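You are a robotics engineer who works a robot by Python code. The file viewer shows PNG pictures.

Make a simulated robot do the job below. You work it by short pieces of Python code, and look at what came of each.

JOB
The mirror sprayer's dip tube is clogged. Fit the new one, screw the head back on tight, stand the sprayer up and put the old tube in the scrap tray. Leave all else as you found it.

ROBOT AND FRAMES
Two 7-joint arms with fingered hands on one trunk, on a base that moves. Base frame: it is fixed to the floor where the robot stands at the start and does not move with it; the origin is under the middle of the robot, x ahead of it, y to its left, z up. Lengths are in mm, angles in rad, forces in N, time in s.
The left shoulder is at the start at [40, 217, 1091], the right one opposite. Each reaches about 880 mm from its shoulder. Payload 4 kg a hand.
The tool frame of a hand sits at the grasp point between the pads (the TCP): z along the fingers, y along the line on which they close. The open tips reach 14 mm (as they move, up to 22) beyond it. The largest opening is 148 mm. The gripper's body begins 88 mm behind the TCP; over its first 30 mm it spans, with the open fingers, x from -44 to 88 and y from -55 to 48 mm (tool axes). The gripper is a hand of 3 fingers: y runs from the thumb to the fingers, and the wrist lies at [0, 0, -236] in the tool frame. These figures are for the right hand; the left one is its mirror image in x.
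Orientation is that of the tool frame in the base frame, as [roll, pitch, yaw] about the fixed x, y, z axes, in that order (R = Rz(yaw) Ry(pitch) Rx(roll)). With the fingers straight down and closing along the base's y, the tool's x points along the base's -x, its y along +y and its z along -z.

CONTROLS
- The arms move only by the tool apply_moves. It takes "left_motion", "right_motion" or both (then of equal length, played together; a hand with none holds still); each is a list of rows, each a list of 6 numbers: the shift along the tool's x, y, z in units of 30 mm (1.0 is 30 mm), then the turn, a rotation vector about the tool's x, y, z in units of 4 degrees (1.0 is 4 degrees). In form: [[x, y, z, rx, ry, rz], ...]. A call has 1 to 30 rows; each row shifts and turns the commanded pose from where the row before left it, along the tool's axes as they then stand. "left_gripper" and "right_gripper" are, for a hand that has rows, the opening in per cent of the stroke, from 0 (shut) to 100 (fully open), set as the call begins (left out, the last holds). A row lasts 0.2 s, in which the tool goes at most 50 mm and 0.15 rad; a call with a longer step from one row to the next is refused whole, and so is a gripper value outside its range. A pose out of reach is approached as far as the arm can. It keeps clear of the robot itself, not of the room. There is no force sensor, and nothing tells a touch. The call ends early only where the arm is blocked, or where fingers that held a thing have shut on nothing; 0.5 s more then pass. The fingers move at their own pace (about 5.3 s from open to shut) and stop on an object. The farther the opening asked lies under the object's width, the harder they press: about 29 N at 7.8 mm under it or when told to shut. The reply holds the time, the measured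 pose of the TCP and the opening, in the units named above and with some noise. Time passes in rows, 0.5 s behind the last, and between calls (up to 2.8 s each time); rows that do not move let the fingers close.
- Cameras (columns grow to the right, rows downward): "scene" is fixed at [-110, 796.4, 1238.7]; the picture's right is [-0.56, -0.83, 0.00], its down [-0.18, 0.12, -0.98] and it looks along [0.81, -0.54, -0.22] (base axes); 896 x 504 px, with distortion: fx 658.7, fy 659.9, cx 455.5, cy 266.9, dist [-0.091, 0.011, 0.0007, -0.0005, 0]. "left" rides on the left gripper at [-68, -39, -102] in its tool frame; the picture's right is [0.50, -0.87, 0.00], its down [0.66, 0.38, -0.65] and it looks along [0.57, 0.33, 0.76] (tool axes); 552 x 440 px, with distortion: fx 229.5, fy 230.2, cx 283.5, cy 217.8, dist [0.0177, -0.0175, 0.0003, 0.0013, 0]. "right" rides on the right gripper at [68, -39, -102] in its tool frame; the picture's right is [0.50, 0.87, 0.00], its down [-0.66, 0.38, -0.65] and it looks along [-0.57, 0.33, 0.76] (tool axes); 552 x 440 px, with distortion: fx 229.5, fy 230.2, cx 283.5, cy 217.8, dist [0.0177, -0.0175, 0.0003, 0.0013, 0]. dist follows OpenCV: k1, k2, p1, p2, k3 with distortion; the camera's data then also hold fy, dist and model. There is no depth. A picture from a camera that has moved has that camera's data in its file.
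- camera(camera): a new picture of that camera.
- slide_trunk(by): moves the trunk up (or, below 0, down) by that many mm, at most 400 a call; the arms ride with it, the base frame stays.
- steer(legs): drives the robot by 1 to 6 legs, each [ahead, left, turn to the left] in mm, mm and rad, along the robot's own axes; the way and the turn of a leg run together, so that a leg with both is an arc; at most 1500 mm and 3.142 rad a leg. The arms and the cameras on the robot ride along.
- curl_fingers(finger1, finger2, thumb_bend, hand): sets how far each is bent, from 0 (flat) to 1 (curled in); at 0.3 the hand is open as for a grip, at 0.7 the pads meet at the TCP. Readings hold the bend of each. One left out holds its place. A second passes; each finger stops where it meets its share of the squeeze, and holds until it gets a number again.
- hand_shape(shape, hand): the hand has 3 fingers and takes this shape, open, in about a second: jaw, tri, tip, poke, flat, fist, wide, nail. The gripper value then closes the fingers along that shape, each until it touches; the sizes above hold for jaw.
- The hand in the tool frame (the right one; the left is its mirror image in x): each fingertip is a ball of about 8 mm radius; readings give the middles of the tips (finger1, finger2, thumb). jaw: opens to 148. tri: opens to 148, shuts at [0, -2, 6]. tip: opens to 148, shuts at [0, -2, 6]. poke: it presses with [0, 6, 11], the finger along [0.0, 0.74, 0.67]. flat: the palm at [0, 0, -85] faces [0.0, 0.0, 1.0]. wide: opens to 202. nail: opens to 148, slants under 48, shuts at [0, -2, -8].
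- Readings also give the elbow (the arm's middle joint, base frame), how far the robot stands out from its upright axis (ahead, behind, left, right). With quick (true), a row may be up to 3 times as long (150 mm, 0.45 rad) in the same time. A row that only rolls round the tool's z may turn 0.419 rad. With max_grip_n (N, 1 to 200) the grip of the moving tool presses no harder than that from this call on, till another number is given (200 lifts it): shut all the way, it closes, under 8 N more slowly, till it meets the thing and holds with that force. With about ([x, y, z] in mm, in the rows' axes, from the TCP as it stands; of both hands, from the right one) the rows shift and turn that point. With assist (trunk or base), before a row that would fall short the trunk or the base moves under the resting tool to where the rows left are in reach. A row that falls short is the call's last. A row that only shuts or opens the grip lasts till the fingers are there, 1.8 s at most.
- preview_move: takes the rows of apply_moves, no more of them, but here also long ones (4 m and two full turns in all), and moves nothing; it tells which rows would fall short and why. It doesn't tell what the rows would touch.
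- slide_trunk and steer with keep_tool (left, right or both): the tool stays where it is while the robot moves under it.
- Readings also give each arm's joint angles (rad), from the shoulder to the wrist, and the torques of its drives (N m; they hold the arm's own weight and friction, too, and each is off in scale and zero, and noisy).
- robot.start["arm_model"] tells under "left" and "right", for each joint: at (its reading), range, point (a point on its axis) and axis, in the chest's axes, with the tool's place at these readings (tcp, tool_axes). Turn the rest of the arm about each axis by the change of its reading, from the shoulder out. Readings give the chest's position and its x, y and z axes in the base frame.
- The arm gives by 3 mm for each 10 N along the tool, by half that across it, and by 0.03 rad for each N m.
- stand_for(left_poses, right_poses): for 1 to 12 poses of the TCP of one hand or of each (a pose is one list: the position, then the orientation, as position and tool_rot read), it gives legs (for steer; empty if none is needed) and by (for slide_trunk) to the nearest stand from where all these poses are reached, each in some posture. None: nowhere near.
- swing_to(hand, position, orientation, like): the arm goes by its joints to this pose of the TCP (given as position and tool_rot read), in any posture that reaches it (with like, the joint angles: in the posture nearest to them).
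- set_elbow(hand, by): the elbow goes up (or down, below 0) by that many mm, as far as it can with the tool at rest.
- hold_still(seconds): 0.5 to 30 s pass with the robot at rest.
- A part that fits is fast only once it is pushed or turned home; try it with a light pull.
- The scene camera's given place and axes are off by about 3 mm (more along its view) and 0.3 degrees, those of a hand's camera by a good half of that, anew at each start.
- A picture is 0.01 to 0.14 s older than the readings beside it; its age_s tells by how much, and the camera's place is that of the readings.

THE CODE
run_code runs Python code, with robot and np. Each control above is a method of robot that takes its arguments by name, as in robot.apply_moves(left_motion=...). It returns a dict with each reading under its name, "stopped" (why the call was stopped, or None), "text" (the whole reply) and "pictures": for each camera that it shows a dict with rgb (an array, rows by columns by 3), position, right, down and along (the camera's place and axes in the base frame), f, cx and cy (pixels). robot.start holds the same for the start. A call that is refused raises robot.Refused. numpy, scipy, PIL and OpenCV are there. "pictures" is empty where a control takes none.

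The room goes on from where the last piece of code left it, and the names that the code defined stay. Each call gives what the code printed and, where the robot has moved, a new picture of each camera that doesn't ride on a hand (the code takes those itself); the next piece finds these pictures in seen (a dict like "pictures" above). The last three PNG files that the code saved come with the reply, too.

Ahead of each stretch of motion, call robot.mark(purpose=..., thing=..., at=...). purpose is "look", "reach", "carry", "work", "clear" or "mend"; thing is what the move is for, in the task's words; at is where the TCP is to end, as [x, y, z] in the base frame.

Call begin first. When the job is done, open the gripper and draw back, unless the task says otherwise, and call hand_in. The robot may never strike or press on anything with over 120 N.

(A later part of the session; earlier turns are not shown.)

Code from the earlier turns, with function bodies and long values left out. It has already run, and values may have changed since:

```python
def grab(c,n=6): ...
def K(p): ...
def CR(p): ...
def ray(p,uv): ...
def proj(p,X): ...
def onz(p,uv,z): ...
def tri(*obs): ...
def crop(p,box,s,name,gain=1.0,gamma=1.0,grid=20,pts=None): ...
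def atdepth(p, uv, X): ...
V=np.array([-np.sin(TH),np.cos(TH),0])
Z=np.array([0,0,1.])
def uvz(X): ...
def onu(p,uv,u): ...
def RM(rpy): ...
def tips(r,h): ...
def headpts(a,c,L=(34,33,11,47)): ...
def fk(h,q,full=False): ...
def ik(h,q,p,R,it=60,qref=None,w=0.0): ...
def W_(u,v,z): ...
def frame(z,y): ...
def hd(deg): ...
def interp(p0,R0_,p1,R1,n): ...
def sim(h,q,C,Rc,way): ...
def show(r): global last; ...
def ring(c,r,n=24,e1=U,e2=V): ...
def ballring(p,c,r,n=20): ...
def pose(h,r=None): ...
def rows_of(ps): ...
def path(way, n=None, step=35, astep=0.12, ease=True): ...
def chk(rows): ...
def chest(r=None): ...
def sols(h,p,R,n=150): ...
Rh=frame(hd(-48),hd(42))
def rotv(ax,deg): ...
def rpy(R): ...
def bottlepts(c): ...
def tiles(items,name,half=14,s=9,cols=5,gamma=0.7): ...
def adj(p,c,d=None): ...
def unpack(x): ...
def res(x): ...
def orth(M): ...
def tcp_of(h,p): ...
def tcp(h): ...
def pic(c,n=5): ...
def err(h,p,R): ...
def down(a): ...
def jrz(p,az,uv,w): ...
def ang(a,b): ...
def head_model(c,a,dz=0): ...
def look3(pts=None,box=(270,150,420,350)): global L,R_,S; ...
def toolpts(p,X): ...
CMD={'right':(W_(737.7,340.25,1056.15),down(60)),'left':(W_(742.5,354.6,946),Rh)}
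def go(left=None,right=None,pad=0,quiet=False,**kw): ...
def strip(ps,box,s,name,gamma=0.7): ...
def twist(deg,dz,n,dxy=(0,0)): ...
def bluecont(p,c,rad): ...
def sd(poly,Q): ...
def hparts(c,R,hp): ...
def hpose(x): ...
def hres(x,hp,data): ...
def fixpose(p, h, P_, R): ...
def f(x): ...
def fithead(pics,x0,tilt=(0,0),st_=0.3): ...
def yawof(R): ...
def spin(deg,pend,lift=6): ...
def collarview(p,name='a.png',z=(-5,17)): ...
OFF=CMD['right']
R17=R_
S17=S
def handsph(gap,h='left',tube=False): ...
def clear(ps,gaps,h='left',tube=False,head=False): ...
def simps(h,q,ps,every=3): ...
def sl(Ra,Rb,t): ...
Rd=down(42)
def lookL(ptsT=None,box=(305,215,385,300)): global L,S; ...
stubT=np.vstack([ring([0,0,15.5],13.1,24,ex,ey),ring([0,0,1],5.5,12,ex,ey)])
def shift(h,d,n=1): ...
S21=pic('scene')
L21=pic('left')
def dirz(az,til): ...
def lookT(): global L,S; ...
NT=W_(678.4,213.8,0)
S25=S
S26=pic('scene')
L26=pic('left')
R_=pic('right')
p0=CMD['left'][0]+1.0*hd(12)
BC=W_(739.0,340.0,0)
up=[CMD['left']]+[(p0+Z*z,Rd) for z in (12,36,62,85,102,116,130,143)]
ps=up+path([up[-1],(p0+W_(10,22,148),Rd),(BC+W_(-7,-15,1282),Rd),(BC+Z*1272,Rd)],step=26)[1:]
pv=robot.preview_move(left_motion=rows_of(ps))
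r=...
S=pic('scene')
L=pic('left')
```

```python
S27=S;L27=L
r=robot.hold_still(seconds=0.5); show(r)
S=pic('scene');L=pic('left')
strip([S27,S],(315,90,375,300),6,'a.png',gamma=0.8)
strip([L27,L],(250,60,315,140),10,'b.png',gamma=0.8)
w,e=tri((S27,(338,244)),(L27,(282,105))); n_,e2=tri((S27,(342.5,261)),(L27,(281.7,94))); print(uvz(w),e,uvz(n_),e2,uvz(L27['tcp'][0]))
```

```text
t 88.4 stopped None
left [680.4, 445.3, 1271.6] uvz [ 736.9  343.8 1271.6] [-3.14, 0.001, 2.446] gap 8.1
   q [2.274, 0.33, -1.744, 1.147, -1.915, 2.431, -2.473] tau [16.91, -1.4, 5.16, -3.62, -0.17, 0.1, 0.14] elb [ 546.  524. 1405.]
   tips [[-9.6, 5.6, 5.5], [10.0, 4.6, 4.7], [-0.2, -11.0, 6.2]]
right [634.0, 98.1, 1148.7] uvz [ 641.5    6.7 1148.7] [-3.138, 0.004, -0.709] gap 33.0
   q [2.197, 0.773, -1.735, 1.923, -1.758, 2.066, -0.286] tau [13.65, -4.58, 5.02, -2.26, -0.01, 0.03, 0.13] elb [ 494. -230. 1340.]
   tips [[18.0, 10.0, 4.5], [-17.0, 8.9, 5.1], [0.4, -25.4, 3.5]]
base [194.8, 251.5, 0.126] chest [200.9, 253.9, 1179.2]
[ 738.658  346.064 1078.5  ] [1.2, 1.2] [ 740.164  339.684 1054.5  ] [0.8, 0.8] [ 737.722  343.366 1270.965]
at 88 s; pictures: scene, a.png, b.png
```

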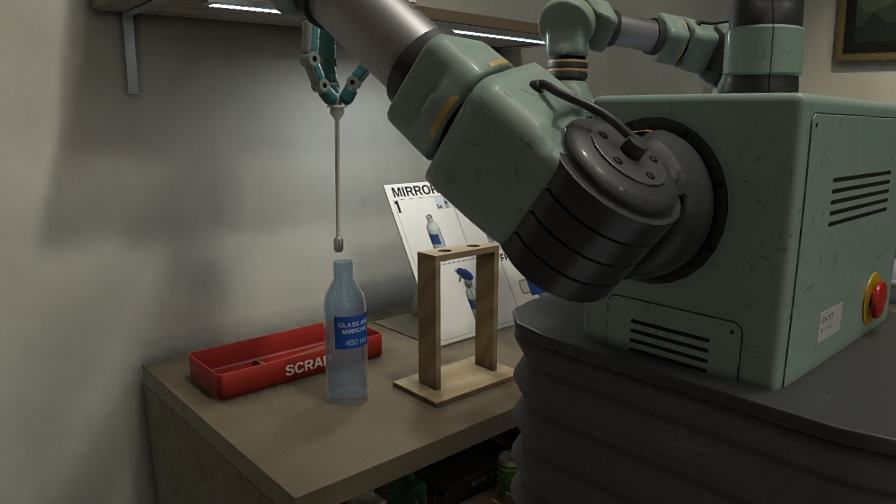

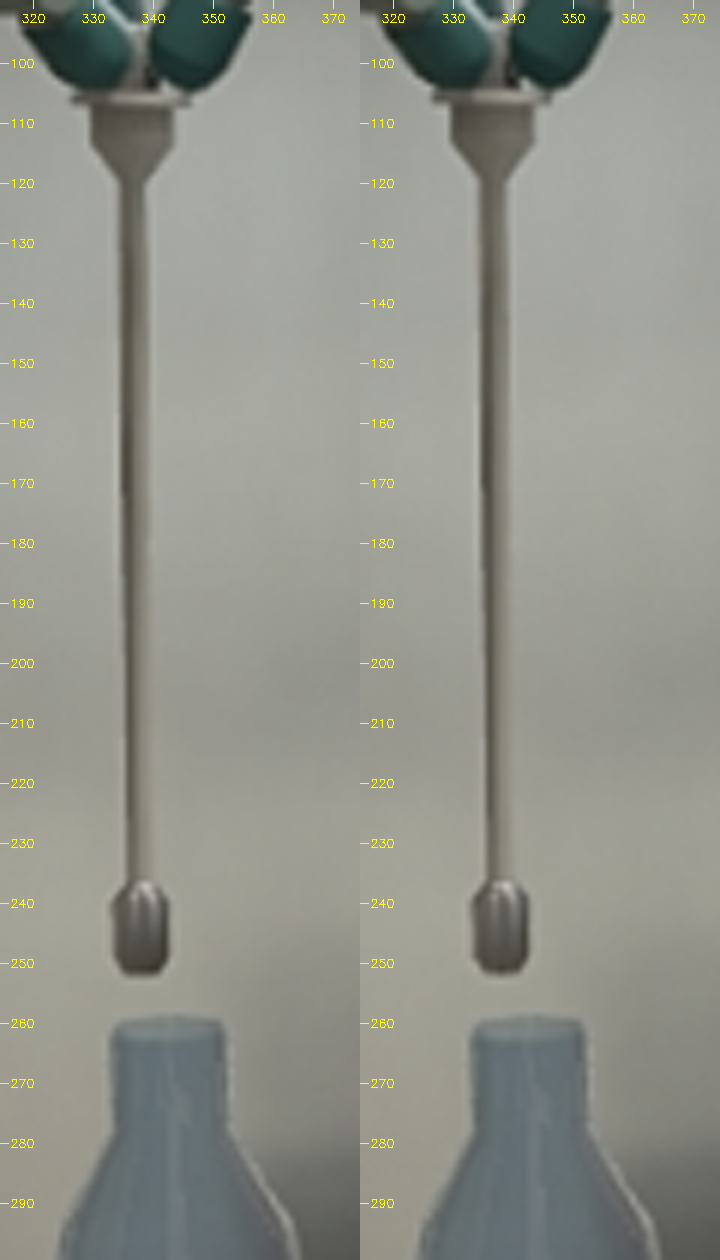

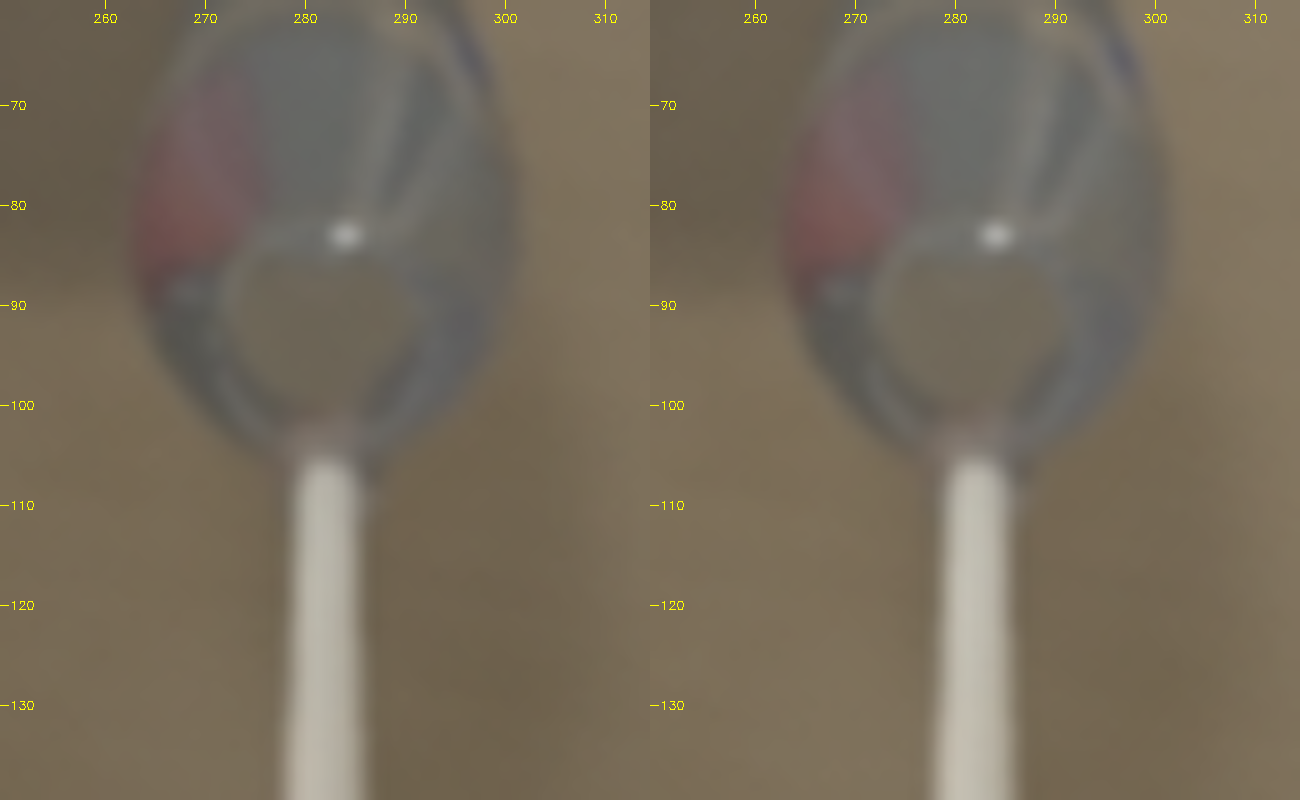

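```python
Rd2=rotv(np.cross(-Z,hd(-78)),1.05)@Rd; print(uvz(Rd2[:,2]*193))
p0=CMD['left'][0]+3.3*hd(-76)
r=go(left=[CMD['left'],(p0-Z*3,Rd2),(p0-Z*7,Rd2)])
S=pic('scene');L=pic('left')
def colcen(p,row,c0,c1):
    a=p['rgb'][row-1:row+2,c0:c1].mean(0); bg=np.linspace(a[:2].mean(0),a[-2:].mean(0),len(a)); d=np.linalg.norm(a-bg,axis=1); m=np.clip(d/25,0,1); m[d<7]=0
    return round(c0+(m*np.arange(len(a))).sum()/m.sum(),2),round(m.sum(),1)
wc=colcen(S,250,328,356); nc=colcen(S,266,328,358); print(wc,nc)
S28=S;L28=L
if abs(wc[0]+0.5-nc[0])<1.5:
    r=go(left=[CMD['left']]+[(p0-Z*z,Rd2) for z in (14,24,36,52,74,100,126,148,164,173)])
S=pic('scene');L=pic('left')
strip([S28,S],(315,210,375,400),6,'a.png',gamma=0.8)
strip([L28,L],(235,60,330,210),6,'b.png',gamma=0.8)
```

```text
[   0.735   -3.459 -192.968]
t 89.2 stopped None
left [681.8, 441.2, 1266.1] uvz [ 737.7  339.5 1266.1] [-3.133, 0.016, 2.444] gap 8.1
   q [2.248, 0.346, -1.705, 1.183, -1.911, 2.398, -2.416] tau [16.56, -0.47, 5.66, -3.23, -0.09, 0.03, 0.15] elb [ 552.  530. 1398.]
   tips [[-9.6, 5.6, 5.5], [10.0, 4.6, 4.7], [-0.2, -11.0, 6.2]]
right [634.2, 98.3, 1148.6] uvz [ 641.7    6.9 1148.6] [-3.138, 0.004, -0.709] gap 33.0
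   q [2.197, 0.773, -1.735, 1.923, -1.758, 2.066, -0.286] tau [14.44, -4.15, 5.83, -1.92, 0.09, -0.01, 0.12] elb [ 494. -230. 1340.]
   tips [[18.0, 10.0, 4.5], [-17.0, 8.9, 5.1], [0.4, -25.4, 3.5]]
base [194.9, 251.5, 0.126] chest [201.1, 254.0, 1179.2]
right dev [ 1.7 -3.9 -1.6] [0.28 0.   0.12]
left dev [-1.8  3.  -0.1] [ 0.01  0.02 -0.18]
!! ["left joints allow a turn about the tool's z of: [0.524, -5.585]"]
(np.float64(342.5), np.float64(10.0)) (np.float64(342.83), np.float64(20.7))
t 91.8 stopped None
left [684.6, 440.1, 1099.2] uvz [ 740.3  338.  1099.2] [-3.133, 0.018, 2.444] gap 8.7
   q [1.89, 0.485, -1.559, 1.585, -2.005, 2.107, -1.995] tau [17.63, -0.56, 6.57, -2.2, -0.13, 0.03, 0.05] elb [ 592.  577. 1287.]
   tips [[-9.6, 5.6, 5.5], [10.0, 4.6, 4.7], [-0.6, -11.1, 5.7]]
right [633.8, 98.2, 1148.7] uvz [ 641.3    6.9 1148.7] [-3.138, 0.004, -0.709] gap 33.1
   q [2.197, 0.773, -1.735, 1.925, -1.758, 2.065, -0.286] tau [14.54, -4.22, 6.05, -2.17, -0.08, -0.02, 0.11] elb [ 494. -230. 1340.]
   tips [[18.0, 10.0, 4.5], [-17.0, 8.9, 5.1], [0.4, -25.4, 3.5]]
base [194.8, 251.5, 0.126] chest [201.0, 253.9, 1179.4]
right dev [ 1.3 -4.  -1.5] [ 0.28 -0.01  0.12]
left dev [ 0.7  0.8 -0.1] [-0.06 -0.07 -0.15]
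!! ["left joints allow a turn about the tool's z of: [1.047, -5.411]"]
at 92 s; pictures: scene, a.png, b.png
```

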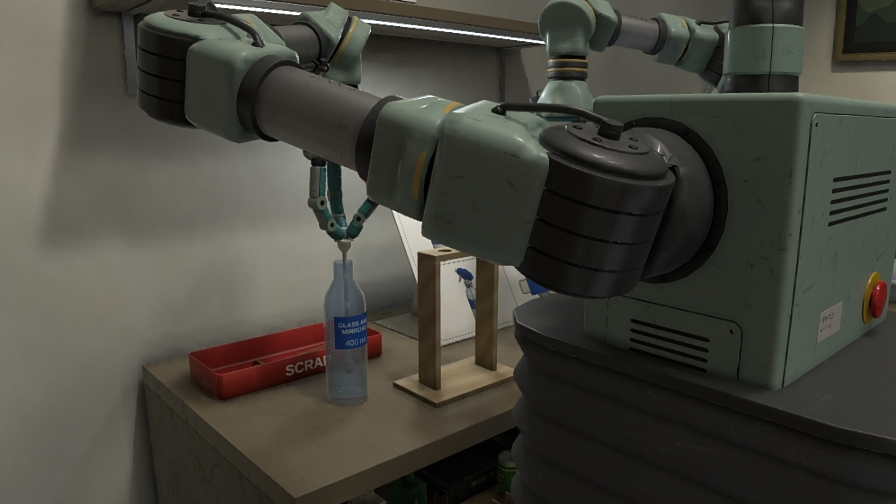

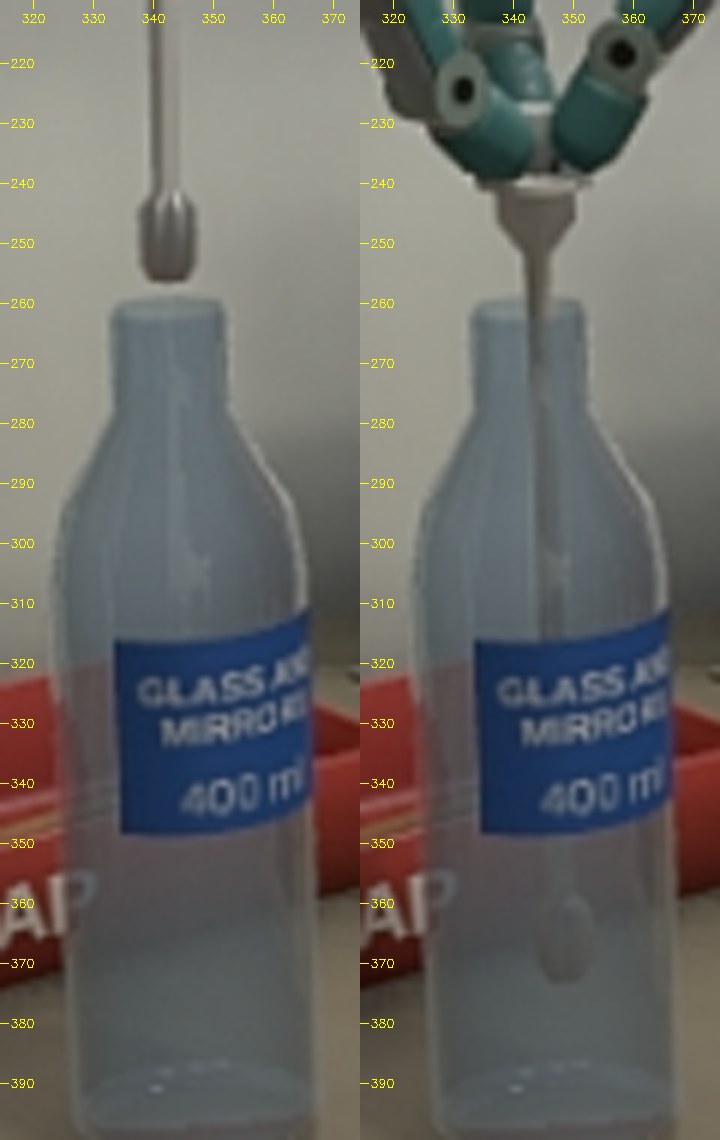

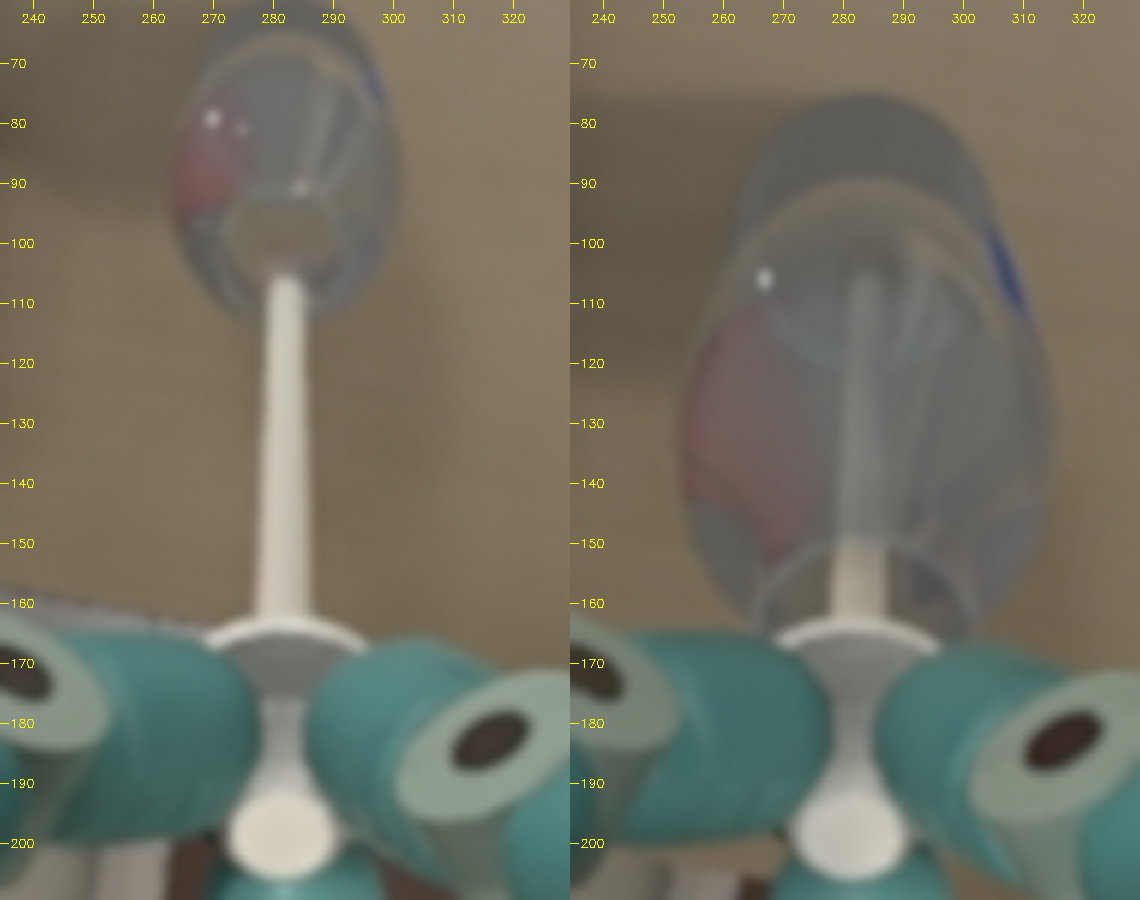

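```python
p0=CMD['left'][0]-0.8*hd(12)+3.8*hd(102)
robot.mark(purpose='work',thing='new tube',at=(p0-Z*28).round().tolist())
r=go(left=[CMD['left']]+[(p0-Z*z,Rd2) for z in (3,8,14,20,25,28)])
S=pic('scene');L=pic('left')
strip([S21,S],(315,225,378,410),7,'a.png',gamma=0.8)
strip([L21,L],(235,60,330,210),6,'b.png',gamma=0.8)
```

```text
t 93.3 stopped None
left [681.6, 443.3, 1072.0] uvz [ 737.8  341.6 1072. ] [-3.133, 0.018, 2.444] gap 8.1
   q [1.822, 0.508, -1.534, 1.637, -2.049, 2.087, -1.958] tau [16.9, -0.25, 6.73, -1.64, -0.18, 0.06, 0.17] elb [ 598.  587. 1265.]
   tips [[-9.6, 5.6, 5.5], [10.0, 4.6, 4.7], [-0.6, -11.1, 5.7]]
right [634.0, 98.4, 1148.7] uvz [ 641.6    7.  1148.7] [-3.138, 0.004, -0.709] gap 33.1
   q [2.197, 0.773, -1.735, 1.923, -1.758, 2.066, -0.286] tau [13.95, -3.98, 5.42, -2.27, 0.03, 0.06, 0.09] elb [ 494. -230. 1340.]
   tips [[18.0, 10.0, 4.5], [-17.0, 8.9, 5.1], [0.4, -25.4, 3.5]]
base [194.9, 251.5, 0.126] chest [201.1, 254.1, 1179.1]
right dev [ 1.5 -3.8 -1.5] [ 0.28 -0.    0.12]
left dev [-0.3  0.9  1.1] [-0.05 -0.06 -0.16]
!! ["left joints allow a turn about the tool's z of: [1.047, -5.411]"]
at 93 s; pictures: scene, a.png, b.png
```

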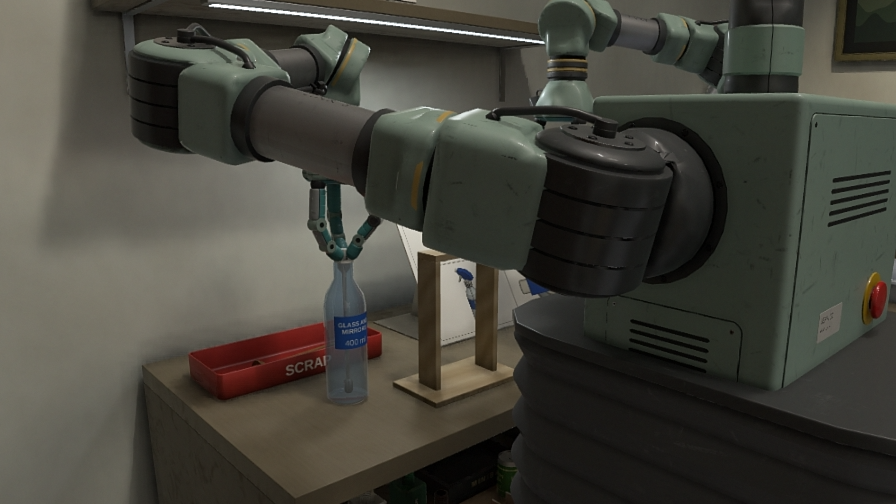

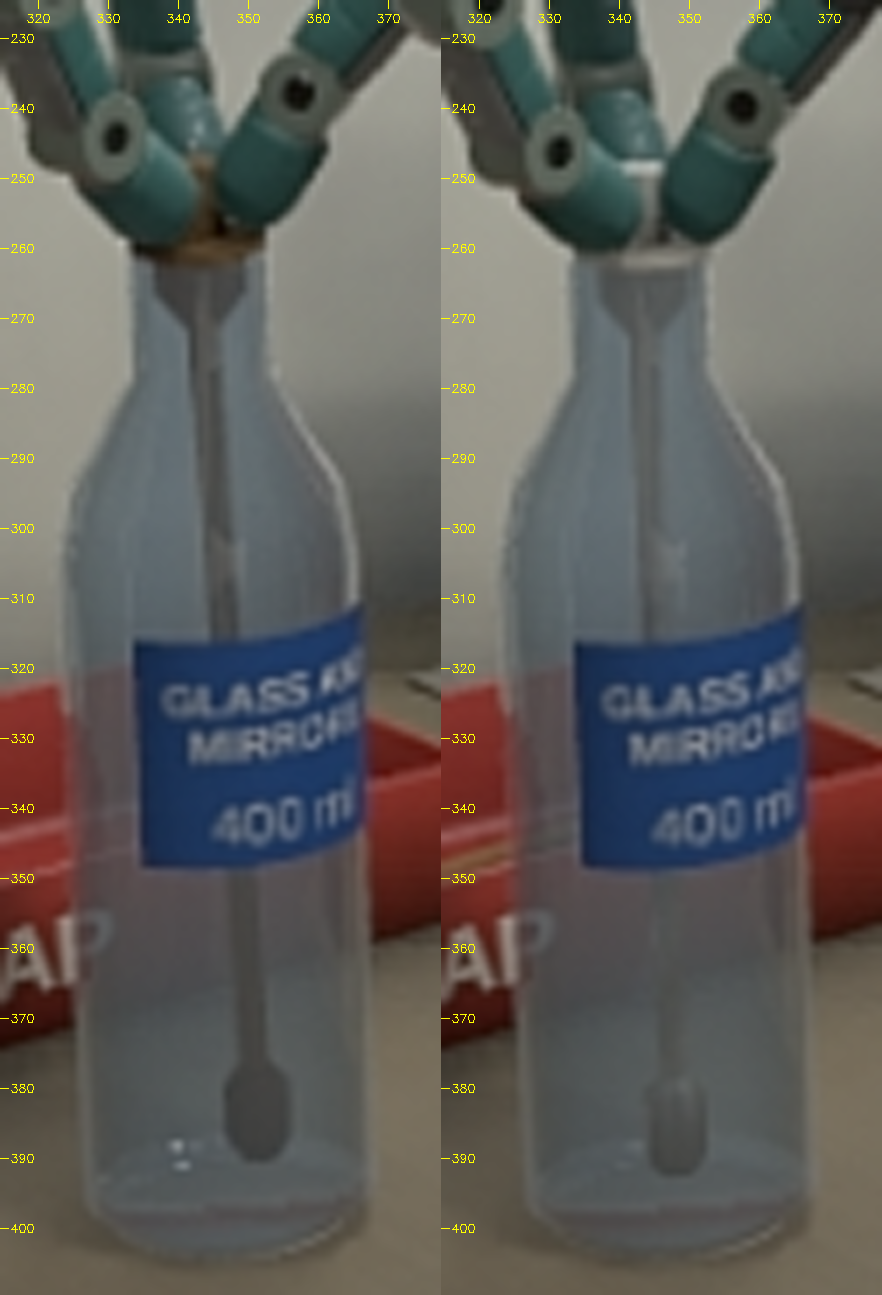

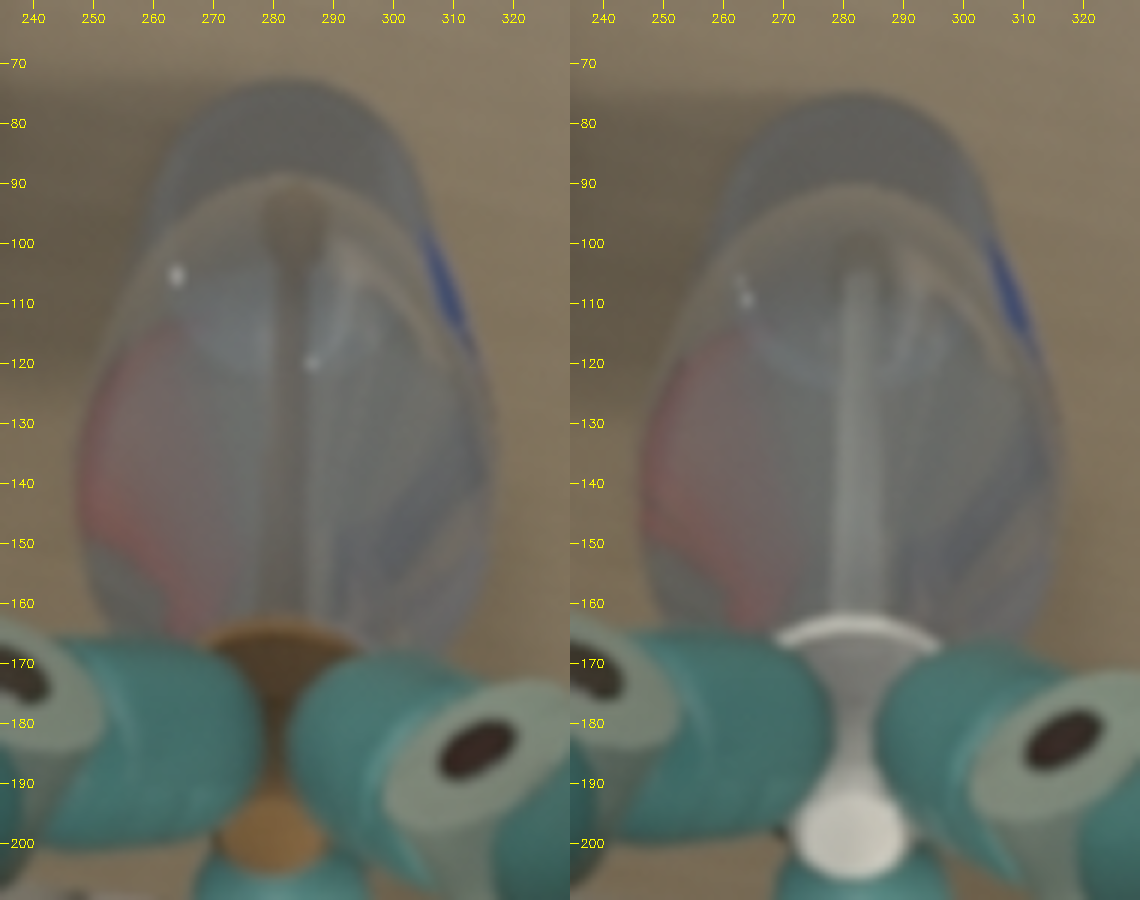

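```python
S29=S
BC=W_(738.6,340.6,0)
gL=BC+Z*946-6*Rh[:,2]+13.5*Rh[:,1]
p0=CMD['left'][0]
pl=[CMD['left']]*3+path([CMD['left'],(p0+Z*32,Rd2),(gL-68*Rh[:,2]+Z*125,sl(Rh,Rd,0.55)),(gL-62*Rh[:,2]+Z*15+2*Rh[:,1],sl(Rh,Rd,0.06)),(gL-30*Rh[:,2]+Z*4+2*Rh[:,1],Rh)],astep=0.125,step=30)[1:]
gaps=np.minimum(8+5.6*np.arange(len(pl)),115)
print(chk(rows_of(pl)),clear(pl[5:],gaps[5:]),[clear([x],gp).get('bottle',(99,))[0] for x,gp in zip(pl,gaps)])
ABOVE=(BC+Z*1112,OFF[1])
pr=path([CMD['right'],(W_(718,275,1140),OFF[1]),ABOVE],step=40); pr=[pr[0]]*(len(pl)-len(pr))+pr
def hh(a,b,ga,gb):
    A=handsph(ga,'left');B_=handsph(gb,'right'); XA=A[:,:3]@a[1].T+a[0]; XB=B_[:,:3]@b[1].T+b[0]
    return round((np.linalg.norm(XA[:,None]-XB[None],axis=2)-A[:,3:]-B_[:,3]).min())
print([hh(a,b,gp,33) for a,b,gp in zip(pl,pr,gaps)])
q=simps('left',last['left_joint angles'],pl,4)
pv=robot.preview_move(left_motion=rows_of(pl),right_motion=rows_of(pr)); print(pv['text'])
```

```text
(18, np.float64(20.6), np.float64(0.12)) {'table': (18, 13), 'stand': (76, 13), 'trayF': (79, 13), 'bottle': (18, 13)} [-3, -2, -1, 8, 21, 22, 20, 23, 32, 41, 43, 40, 38, 38, 34, 32, 35, 26, 18]
[199, 199, 199, 199, 201, 213, 233, 258, 267, 261, 241, 223, 204, 186, 169, 152, 134, 107, 90]
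0 [ 1.83  0.5  -1.56  1.62 -2.03  2.06 -1.96] 0.0 [ 597.  583. 1266.]
4 [ 1.93  0.5  -1.62  1.59 -1.93  2.03 -1.97] 0.0 [ 588.  582. 1297.]
8 [ 1.72  0.96 -1.38  2.11 -1.96  1.57 -1.67] 0.0 [ 505.  718. 1221.]
12 [ 1.28  1.28 -1.28  2.34 -2.13  0.79 -1.42] 0.0 [ 406.  778. 1149.]
16 [ 0.3   1.16 -0.74  2.16 -2.62  0.01 -1.08] 0.0 [ 345.  764. 1028.]
18 [ 0.32  1.02 -0.77  2.05 -2.48 -0.09 -1.26] 0.0 [362. 737. 988.]
every row is in reach
left fingertips at the last pose, as now bent (base frame): [[672.0, 477.0, 961.0], [672.0, 478.0, 941.0], [661.0, 466.0, 951.0]]
right fingertips at the last pose, as now bent (base frame): [[689.0, 423.0, 1107.0], [663.0, 447.0, 1107.0], [698.0, 462.0, 1108.0]]
at 93 s; pictures: scene
```

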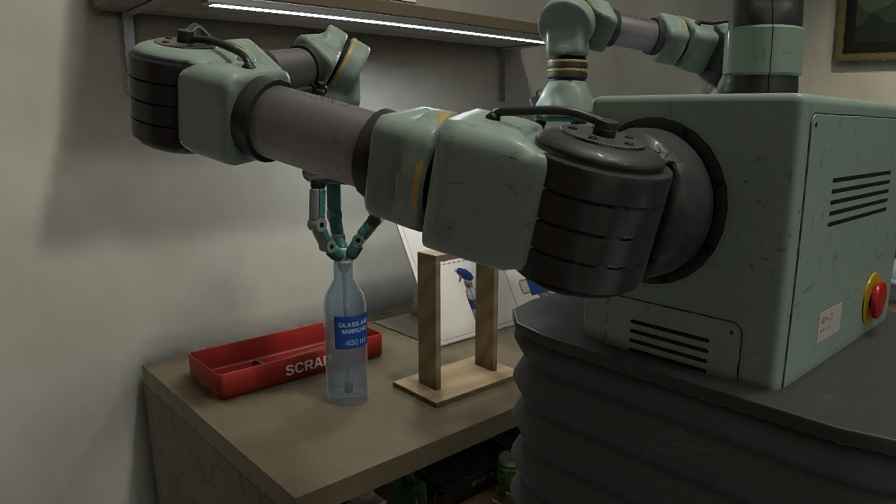

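```python
robot.mark(purpose='reach',thing='sprayer bottle',at=gL.round().tolist())
r=go(left=pl,right=pr,left_gripper=78,max_grip_n=200)
look3(np.vstack([bottlepts(BC)[48:],ring(BC+Z*1057.5,13.1)]))
```

```text
t 99.9 stopped None
left [663.3, 479.7, 951.6] uvz [724.9 380.3 951.6] [-2.804, 1.571, 2.784] gap 113.8
   q [0.309, 1.025, -0.761, 2.066, -2.482, -0.08, -1.267] tau [8.88, 9.36, 6.17, 2.44, -0.12, -0.65, 0.16] elb [358. 738. 991.]
   tips [[-56.3, 31.0, 6.0], [56.8, 32.7, 6.1], [0.1, -66.4, 6.0]]
right [681.8, 443.2, 1112.7] uvz [ 738.   341.5 1112.7] [3.141, 0.0, -0.711] gap 33.0
   q [1.998, -0.188, -1.726, 0.97, -1.742, 1.976, -0.241] tau [18.39, 3.43, 4.35, -2.11, 0.04, 0.1, 0.1] elb [ 590.  102. 1325.]
   tips [[18.0, 10.0, 4.5], [-17.0, 8.9, 5.1], [0.7, -24.9, 5.6]]
base [194.8, 251.5, 0.126] chest [198.3, 257.3, 1179.7]
right dev [-0.4  0.3 -0.1] [0.07 0.09 0.12]
left dev [-1.   2.4  0.7] [ 0.    0.03 -0.06]
!! ["left joints allow a turn about the tool's z of: [2.094, -4.887]", "right joints allow a turn about the tool's z of: [3.316, -2.618]"]
at 100 s; pictures: scene, a.png, b.png, c.png
```

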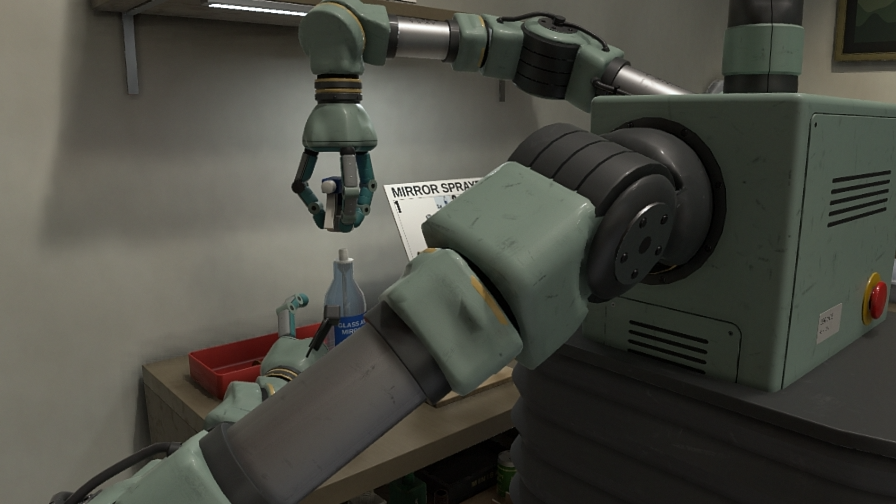

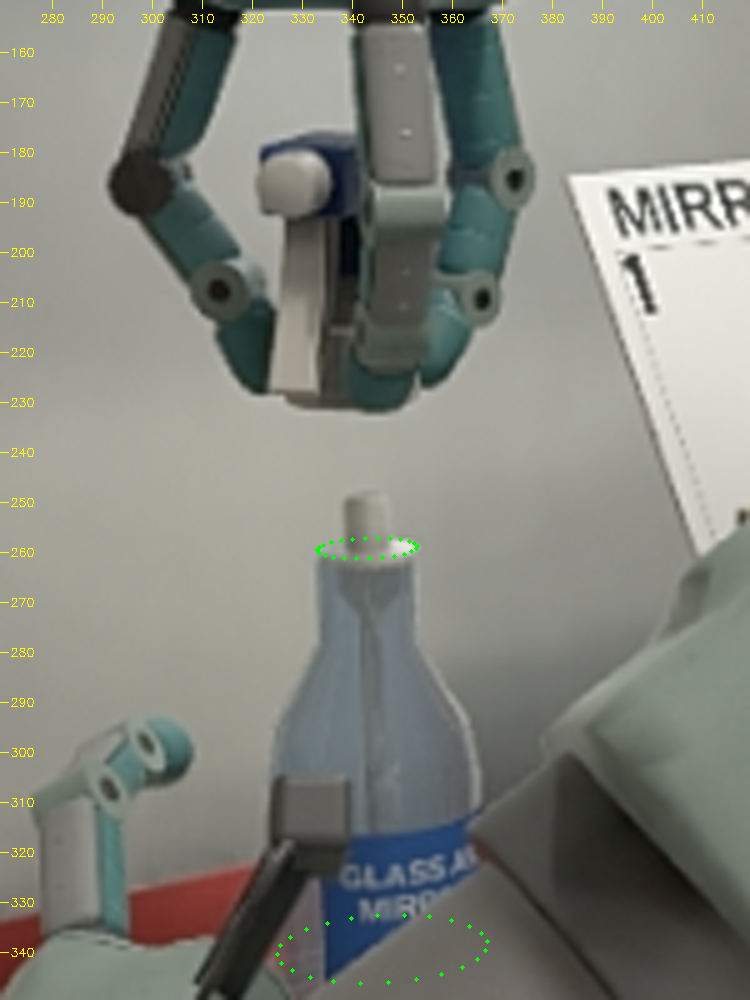

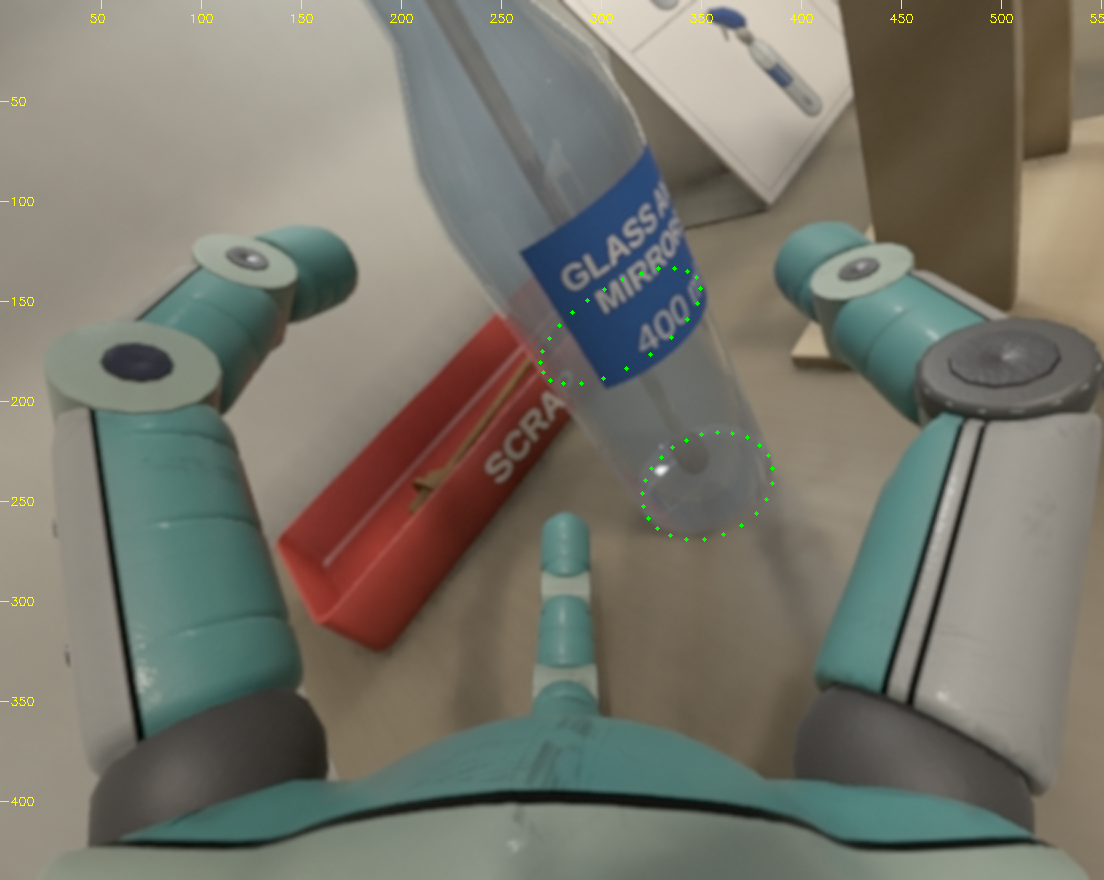

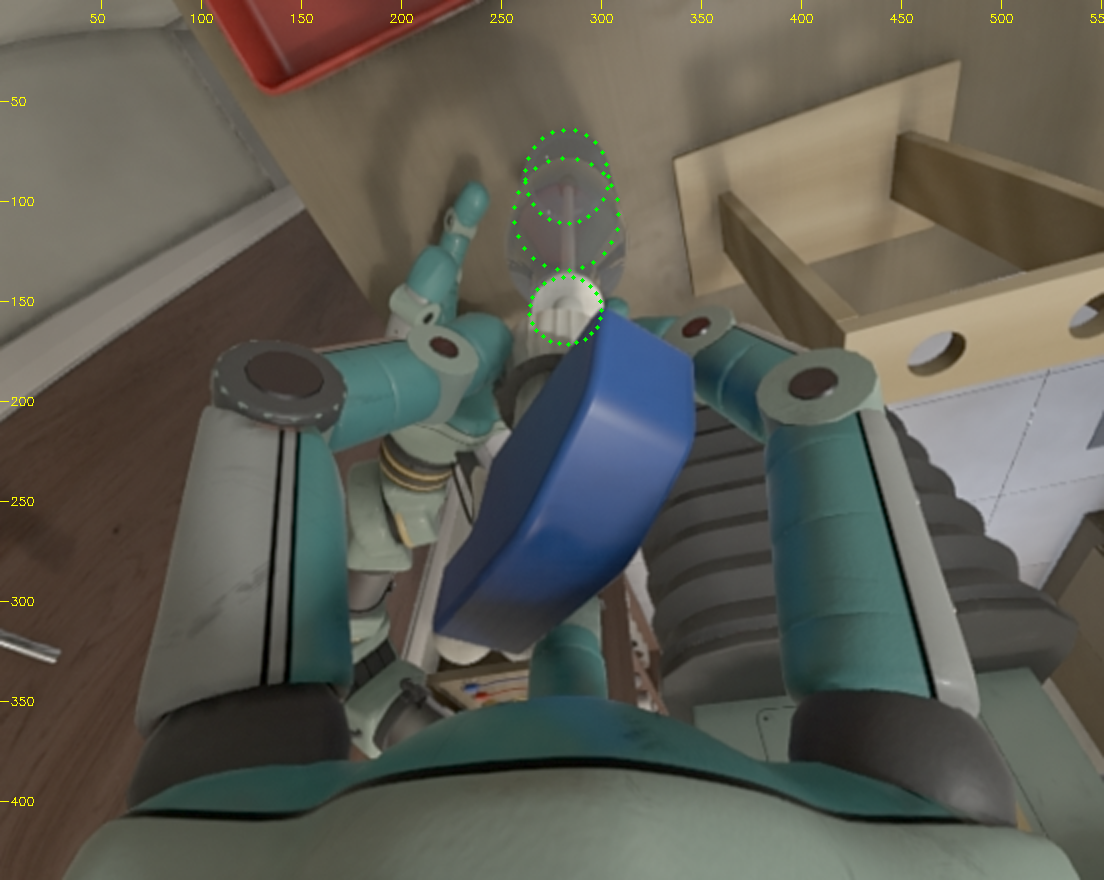

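```python
CMD['left']=(CMD['left'][0]+W_(-1.0,2.2,0.7),Rh)
pl=path([CMD['left'],(gL,Rh)],n=3)
pr=shift('right',W_(-1,-2.5,-16),4)
r=go(left=pl,right=pr,pad=15,left_gripper=0)
look3()
strip([S17,S],(305,170,385,330),7,'a.png')
strip([R17,R_],(220,60,350,240),5,'c.png')
```

```text
t 104.3 stopped None
left [685.9, 453.8, 946.6] uvz [743.6 351.4 946.6] [1.525, 1.57, 0.827] gap 59.6
   q [0.368, 0.923, -0.789, 2.028, -2.515, 0.002, -1.309] tau [9.43, 7.87, 5.82, 2.6, -0.13, -0.52, 0.18] elb [378. 715. 964.]
   tips [[-8.0, 14.4, 0.1], [10.3, 14.6, -0.5], [-0.3, -50.2, 5.8]]
right [681.2, 440.6, 1095.7] uvz [ 737.   339.  1095.7] [3.141, 0.0, -0.711] gap 33.0
   q [1.97, -0.171, -1.724, 1.021, -1.752, 1.939, -0.194] tau [18.8, 3.1, 4.63, -1.72, 0.0, -0.03, 0.11] elb [ 597.   95. 1316.]
   tips [[18.0, 10.0, 4.5], [-17.0, 8.9, 5.1], [0.7, -24.9, 5.6]]
base [194.9, 251.5, 0.126] chest [198.4, 257.2, 1179.7]
right dev [-0.8  0.7 -1. ] [0.05 0.05 0.11]
left dev [-1.  -2.9 -0.1] [ 0.04 -0.05 -0.11]
!! ["left joints allow a turn about the tool's z of: [1.92, -6.283]", "right joints allow a turn about the tool's z of: [3.316, -2.793]"]
at 104 s; pictures: scene, b.png, a.png, c.png
```

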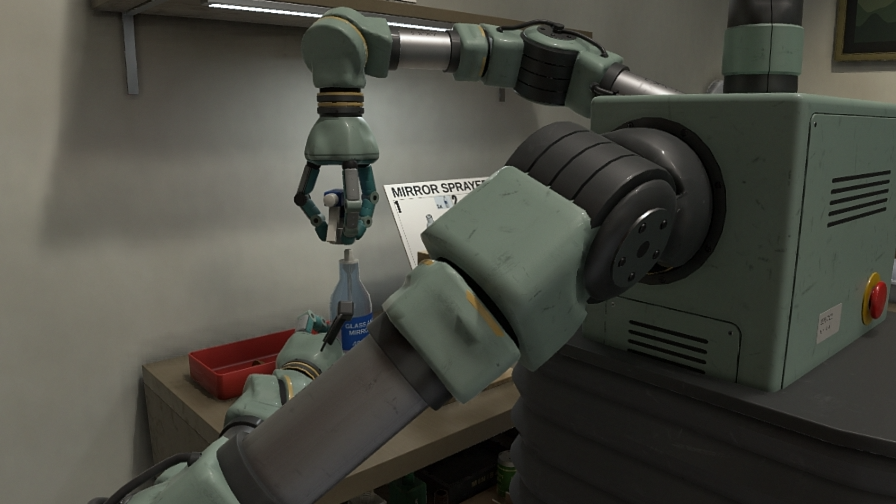

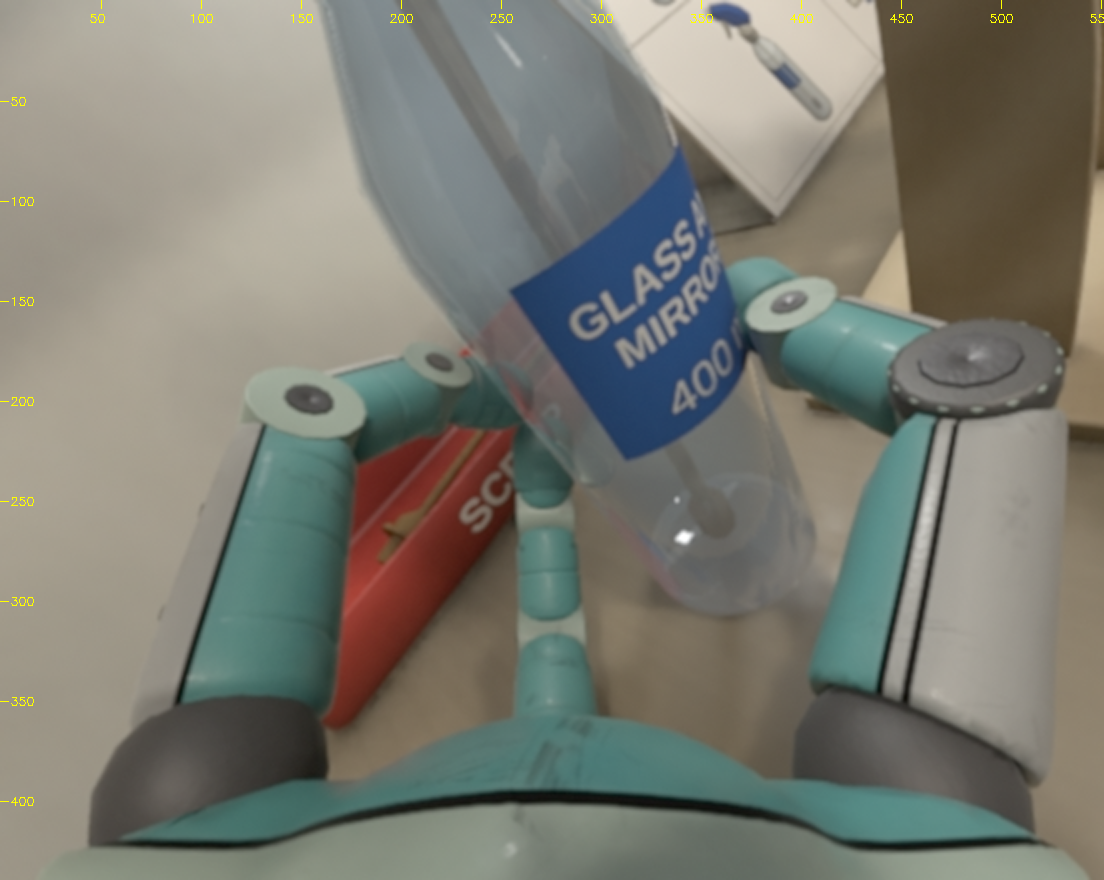

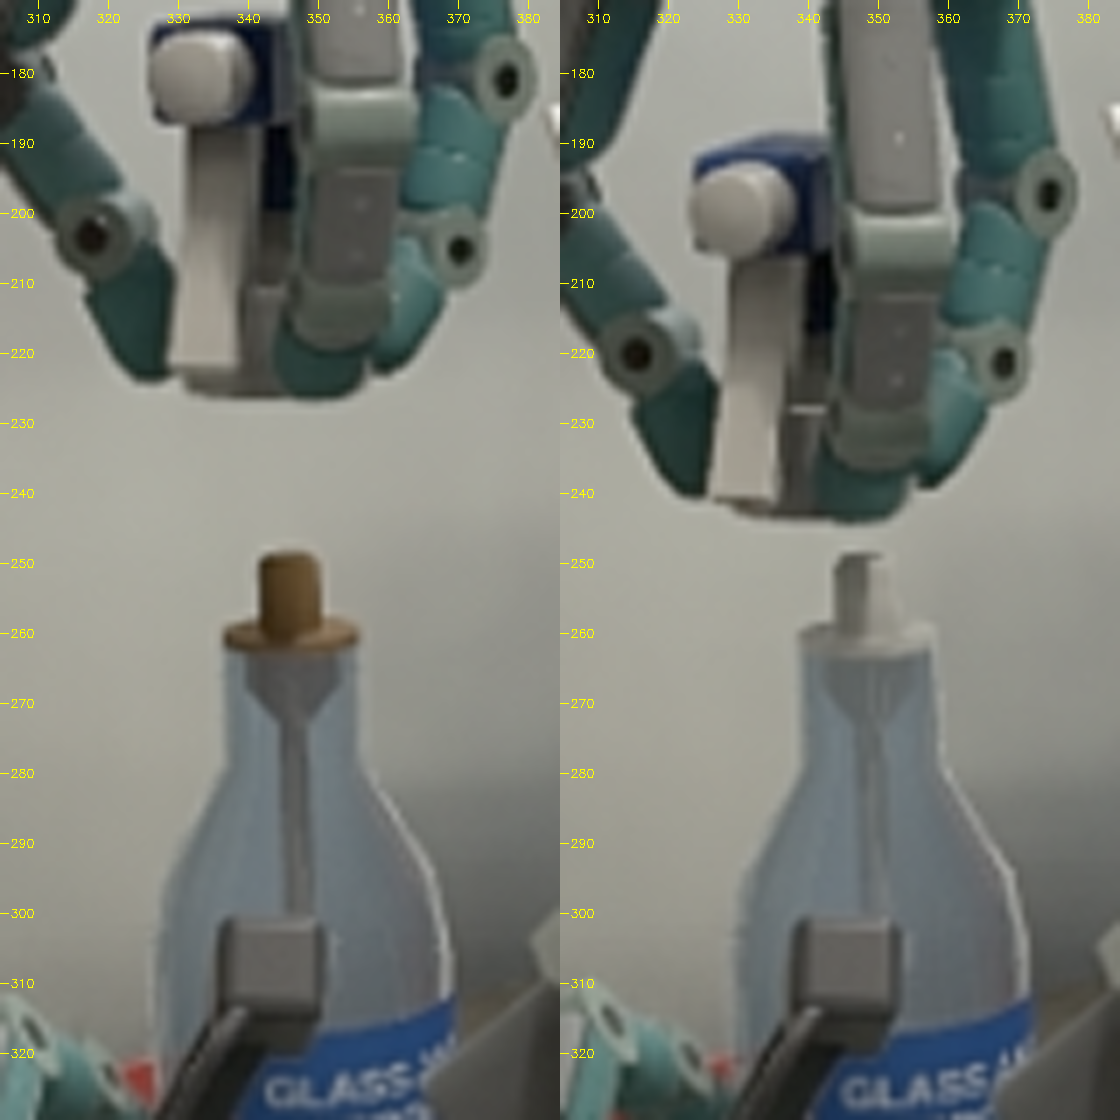

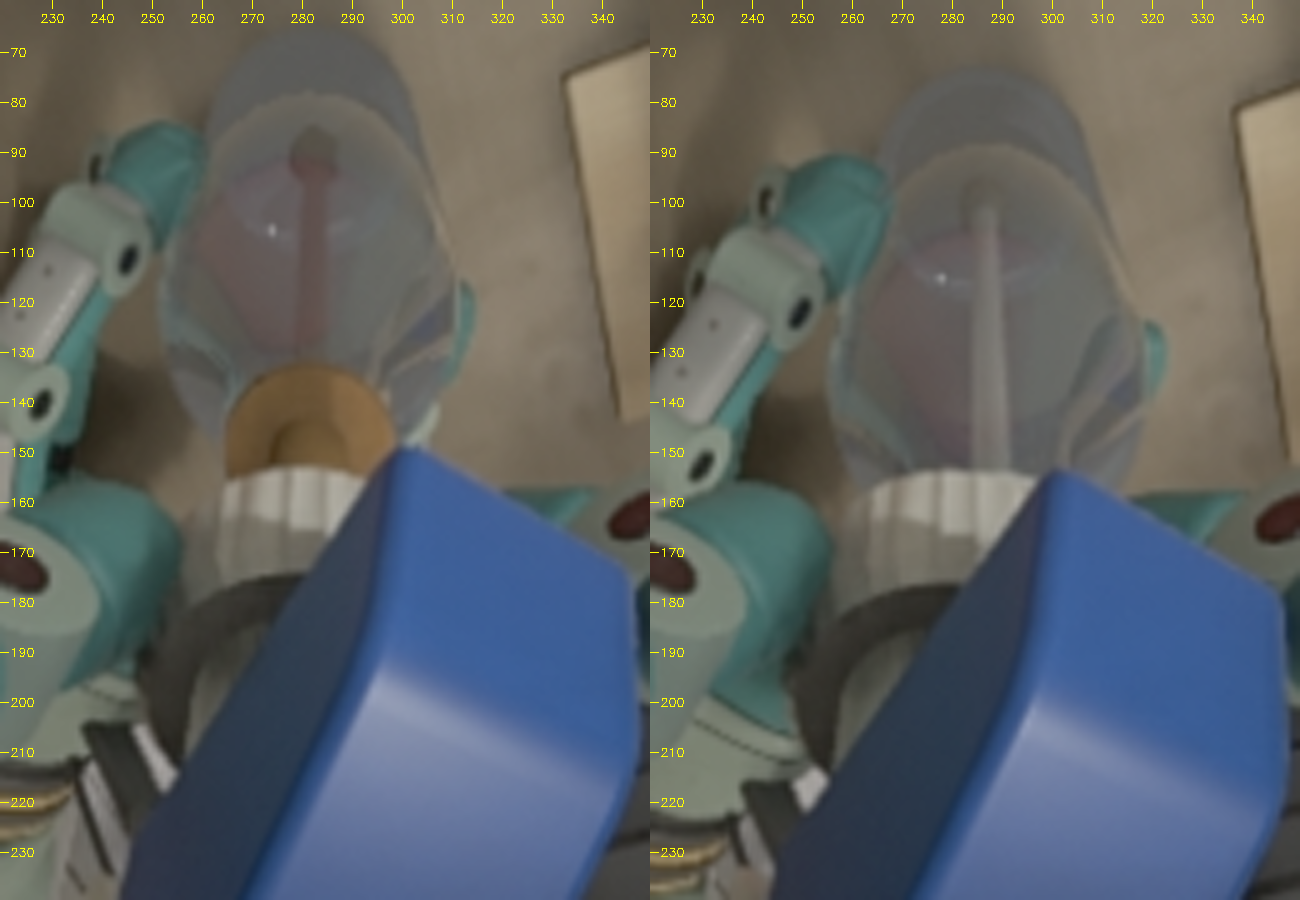

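```python
S30=S;L30=L;R30=R_
PROF=np.array([(2,27.3),(5,28.4),(40,28.4),(80,28.4),(120,28.4),(138,28.4),(148,26.3),(158,21.5),(172,12.8),(194,12.8)])
def bpose(x): # position of the axis at z=1055, tilt (deg) toward u, v, and lift
    a=W_(np.tan(np.radians(x[2])),np.tan(np.radians(x[3])),1); a/=np.linalg.norm(a); return W_(x[0],x[1],1055+x[4])-195*a,a
def bsil(p,x,zs=None):
    b,a=bpose(x); out=[]
    for z in (zs if zs is not None else np.r_[np.arange(8,136,8),176,182,188]):
        rr=np.interp(z,*PROF.T); c=b+a*z; w=p['position']-c; w=w-a*(w@a); D=np.linalg.norm(w); w/=D; t=np.cross(a,w); k=rr/D
        for s in (1,-1): out.append(c+rr*(k*w+s*np.sqrt(1-k*k)*t))
    return np.array(out)
def brings(x):
    b,a=bpose(x); e1=np.cross(V,a);e2=np.cross(a,e1)
    return np.vstack([ring(b+a*z,rr,36,e1,e2) for z,rr in [(2,27.8),(83,28.6),(127,28.6),(172,12.8),(197.5,13.1)]])
x0=np.array([731,336,0,0,0.])
crop(L30,(140,0,440,330),3.5,'a.png',gamma=0.8,grid=20,pts=proj(L30,np.vstack([bsil(L30,x0),brings(x0)])))
crop(R30,(240,60,335,200),8,'b.png',gain=1.5,gamma=1,grid=10,pts=proj(R30,brings(x0)))
crop(S30,(315,215,385,355),8,'c.png',gamma=0.8,grid=10,pts=proj(S30,np.vstack([bsil(S30,x0),brings(x0)])))
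print(uvz(R30['tcp'][0]),uvz(L30['tcp'][0]))
```

```text
[ 736.509  338.674 1094.343] [743.687 350.907 945.153]
at 104 s; pictures: a.png, b.png, c.png
```

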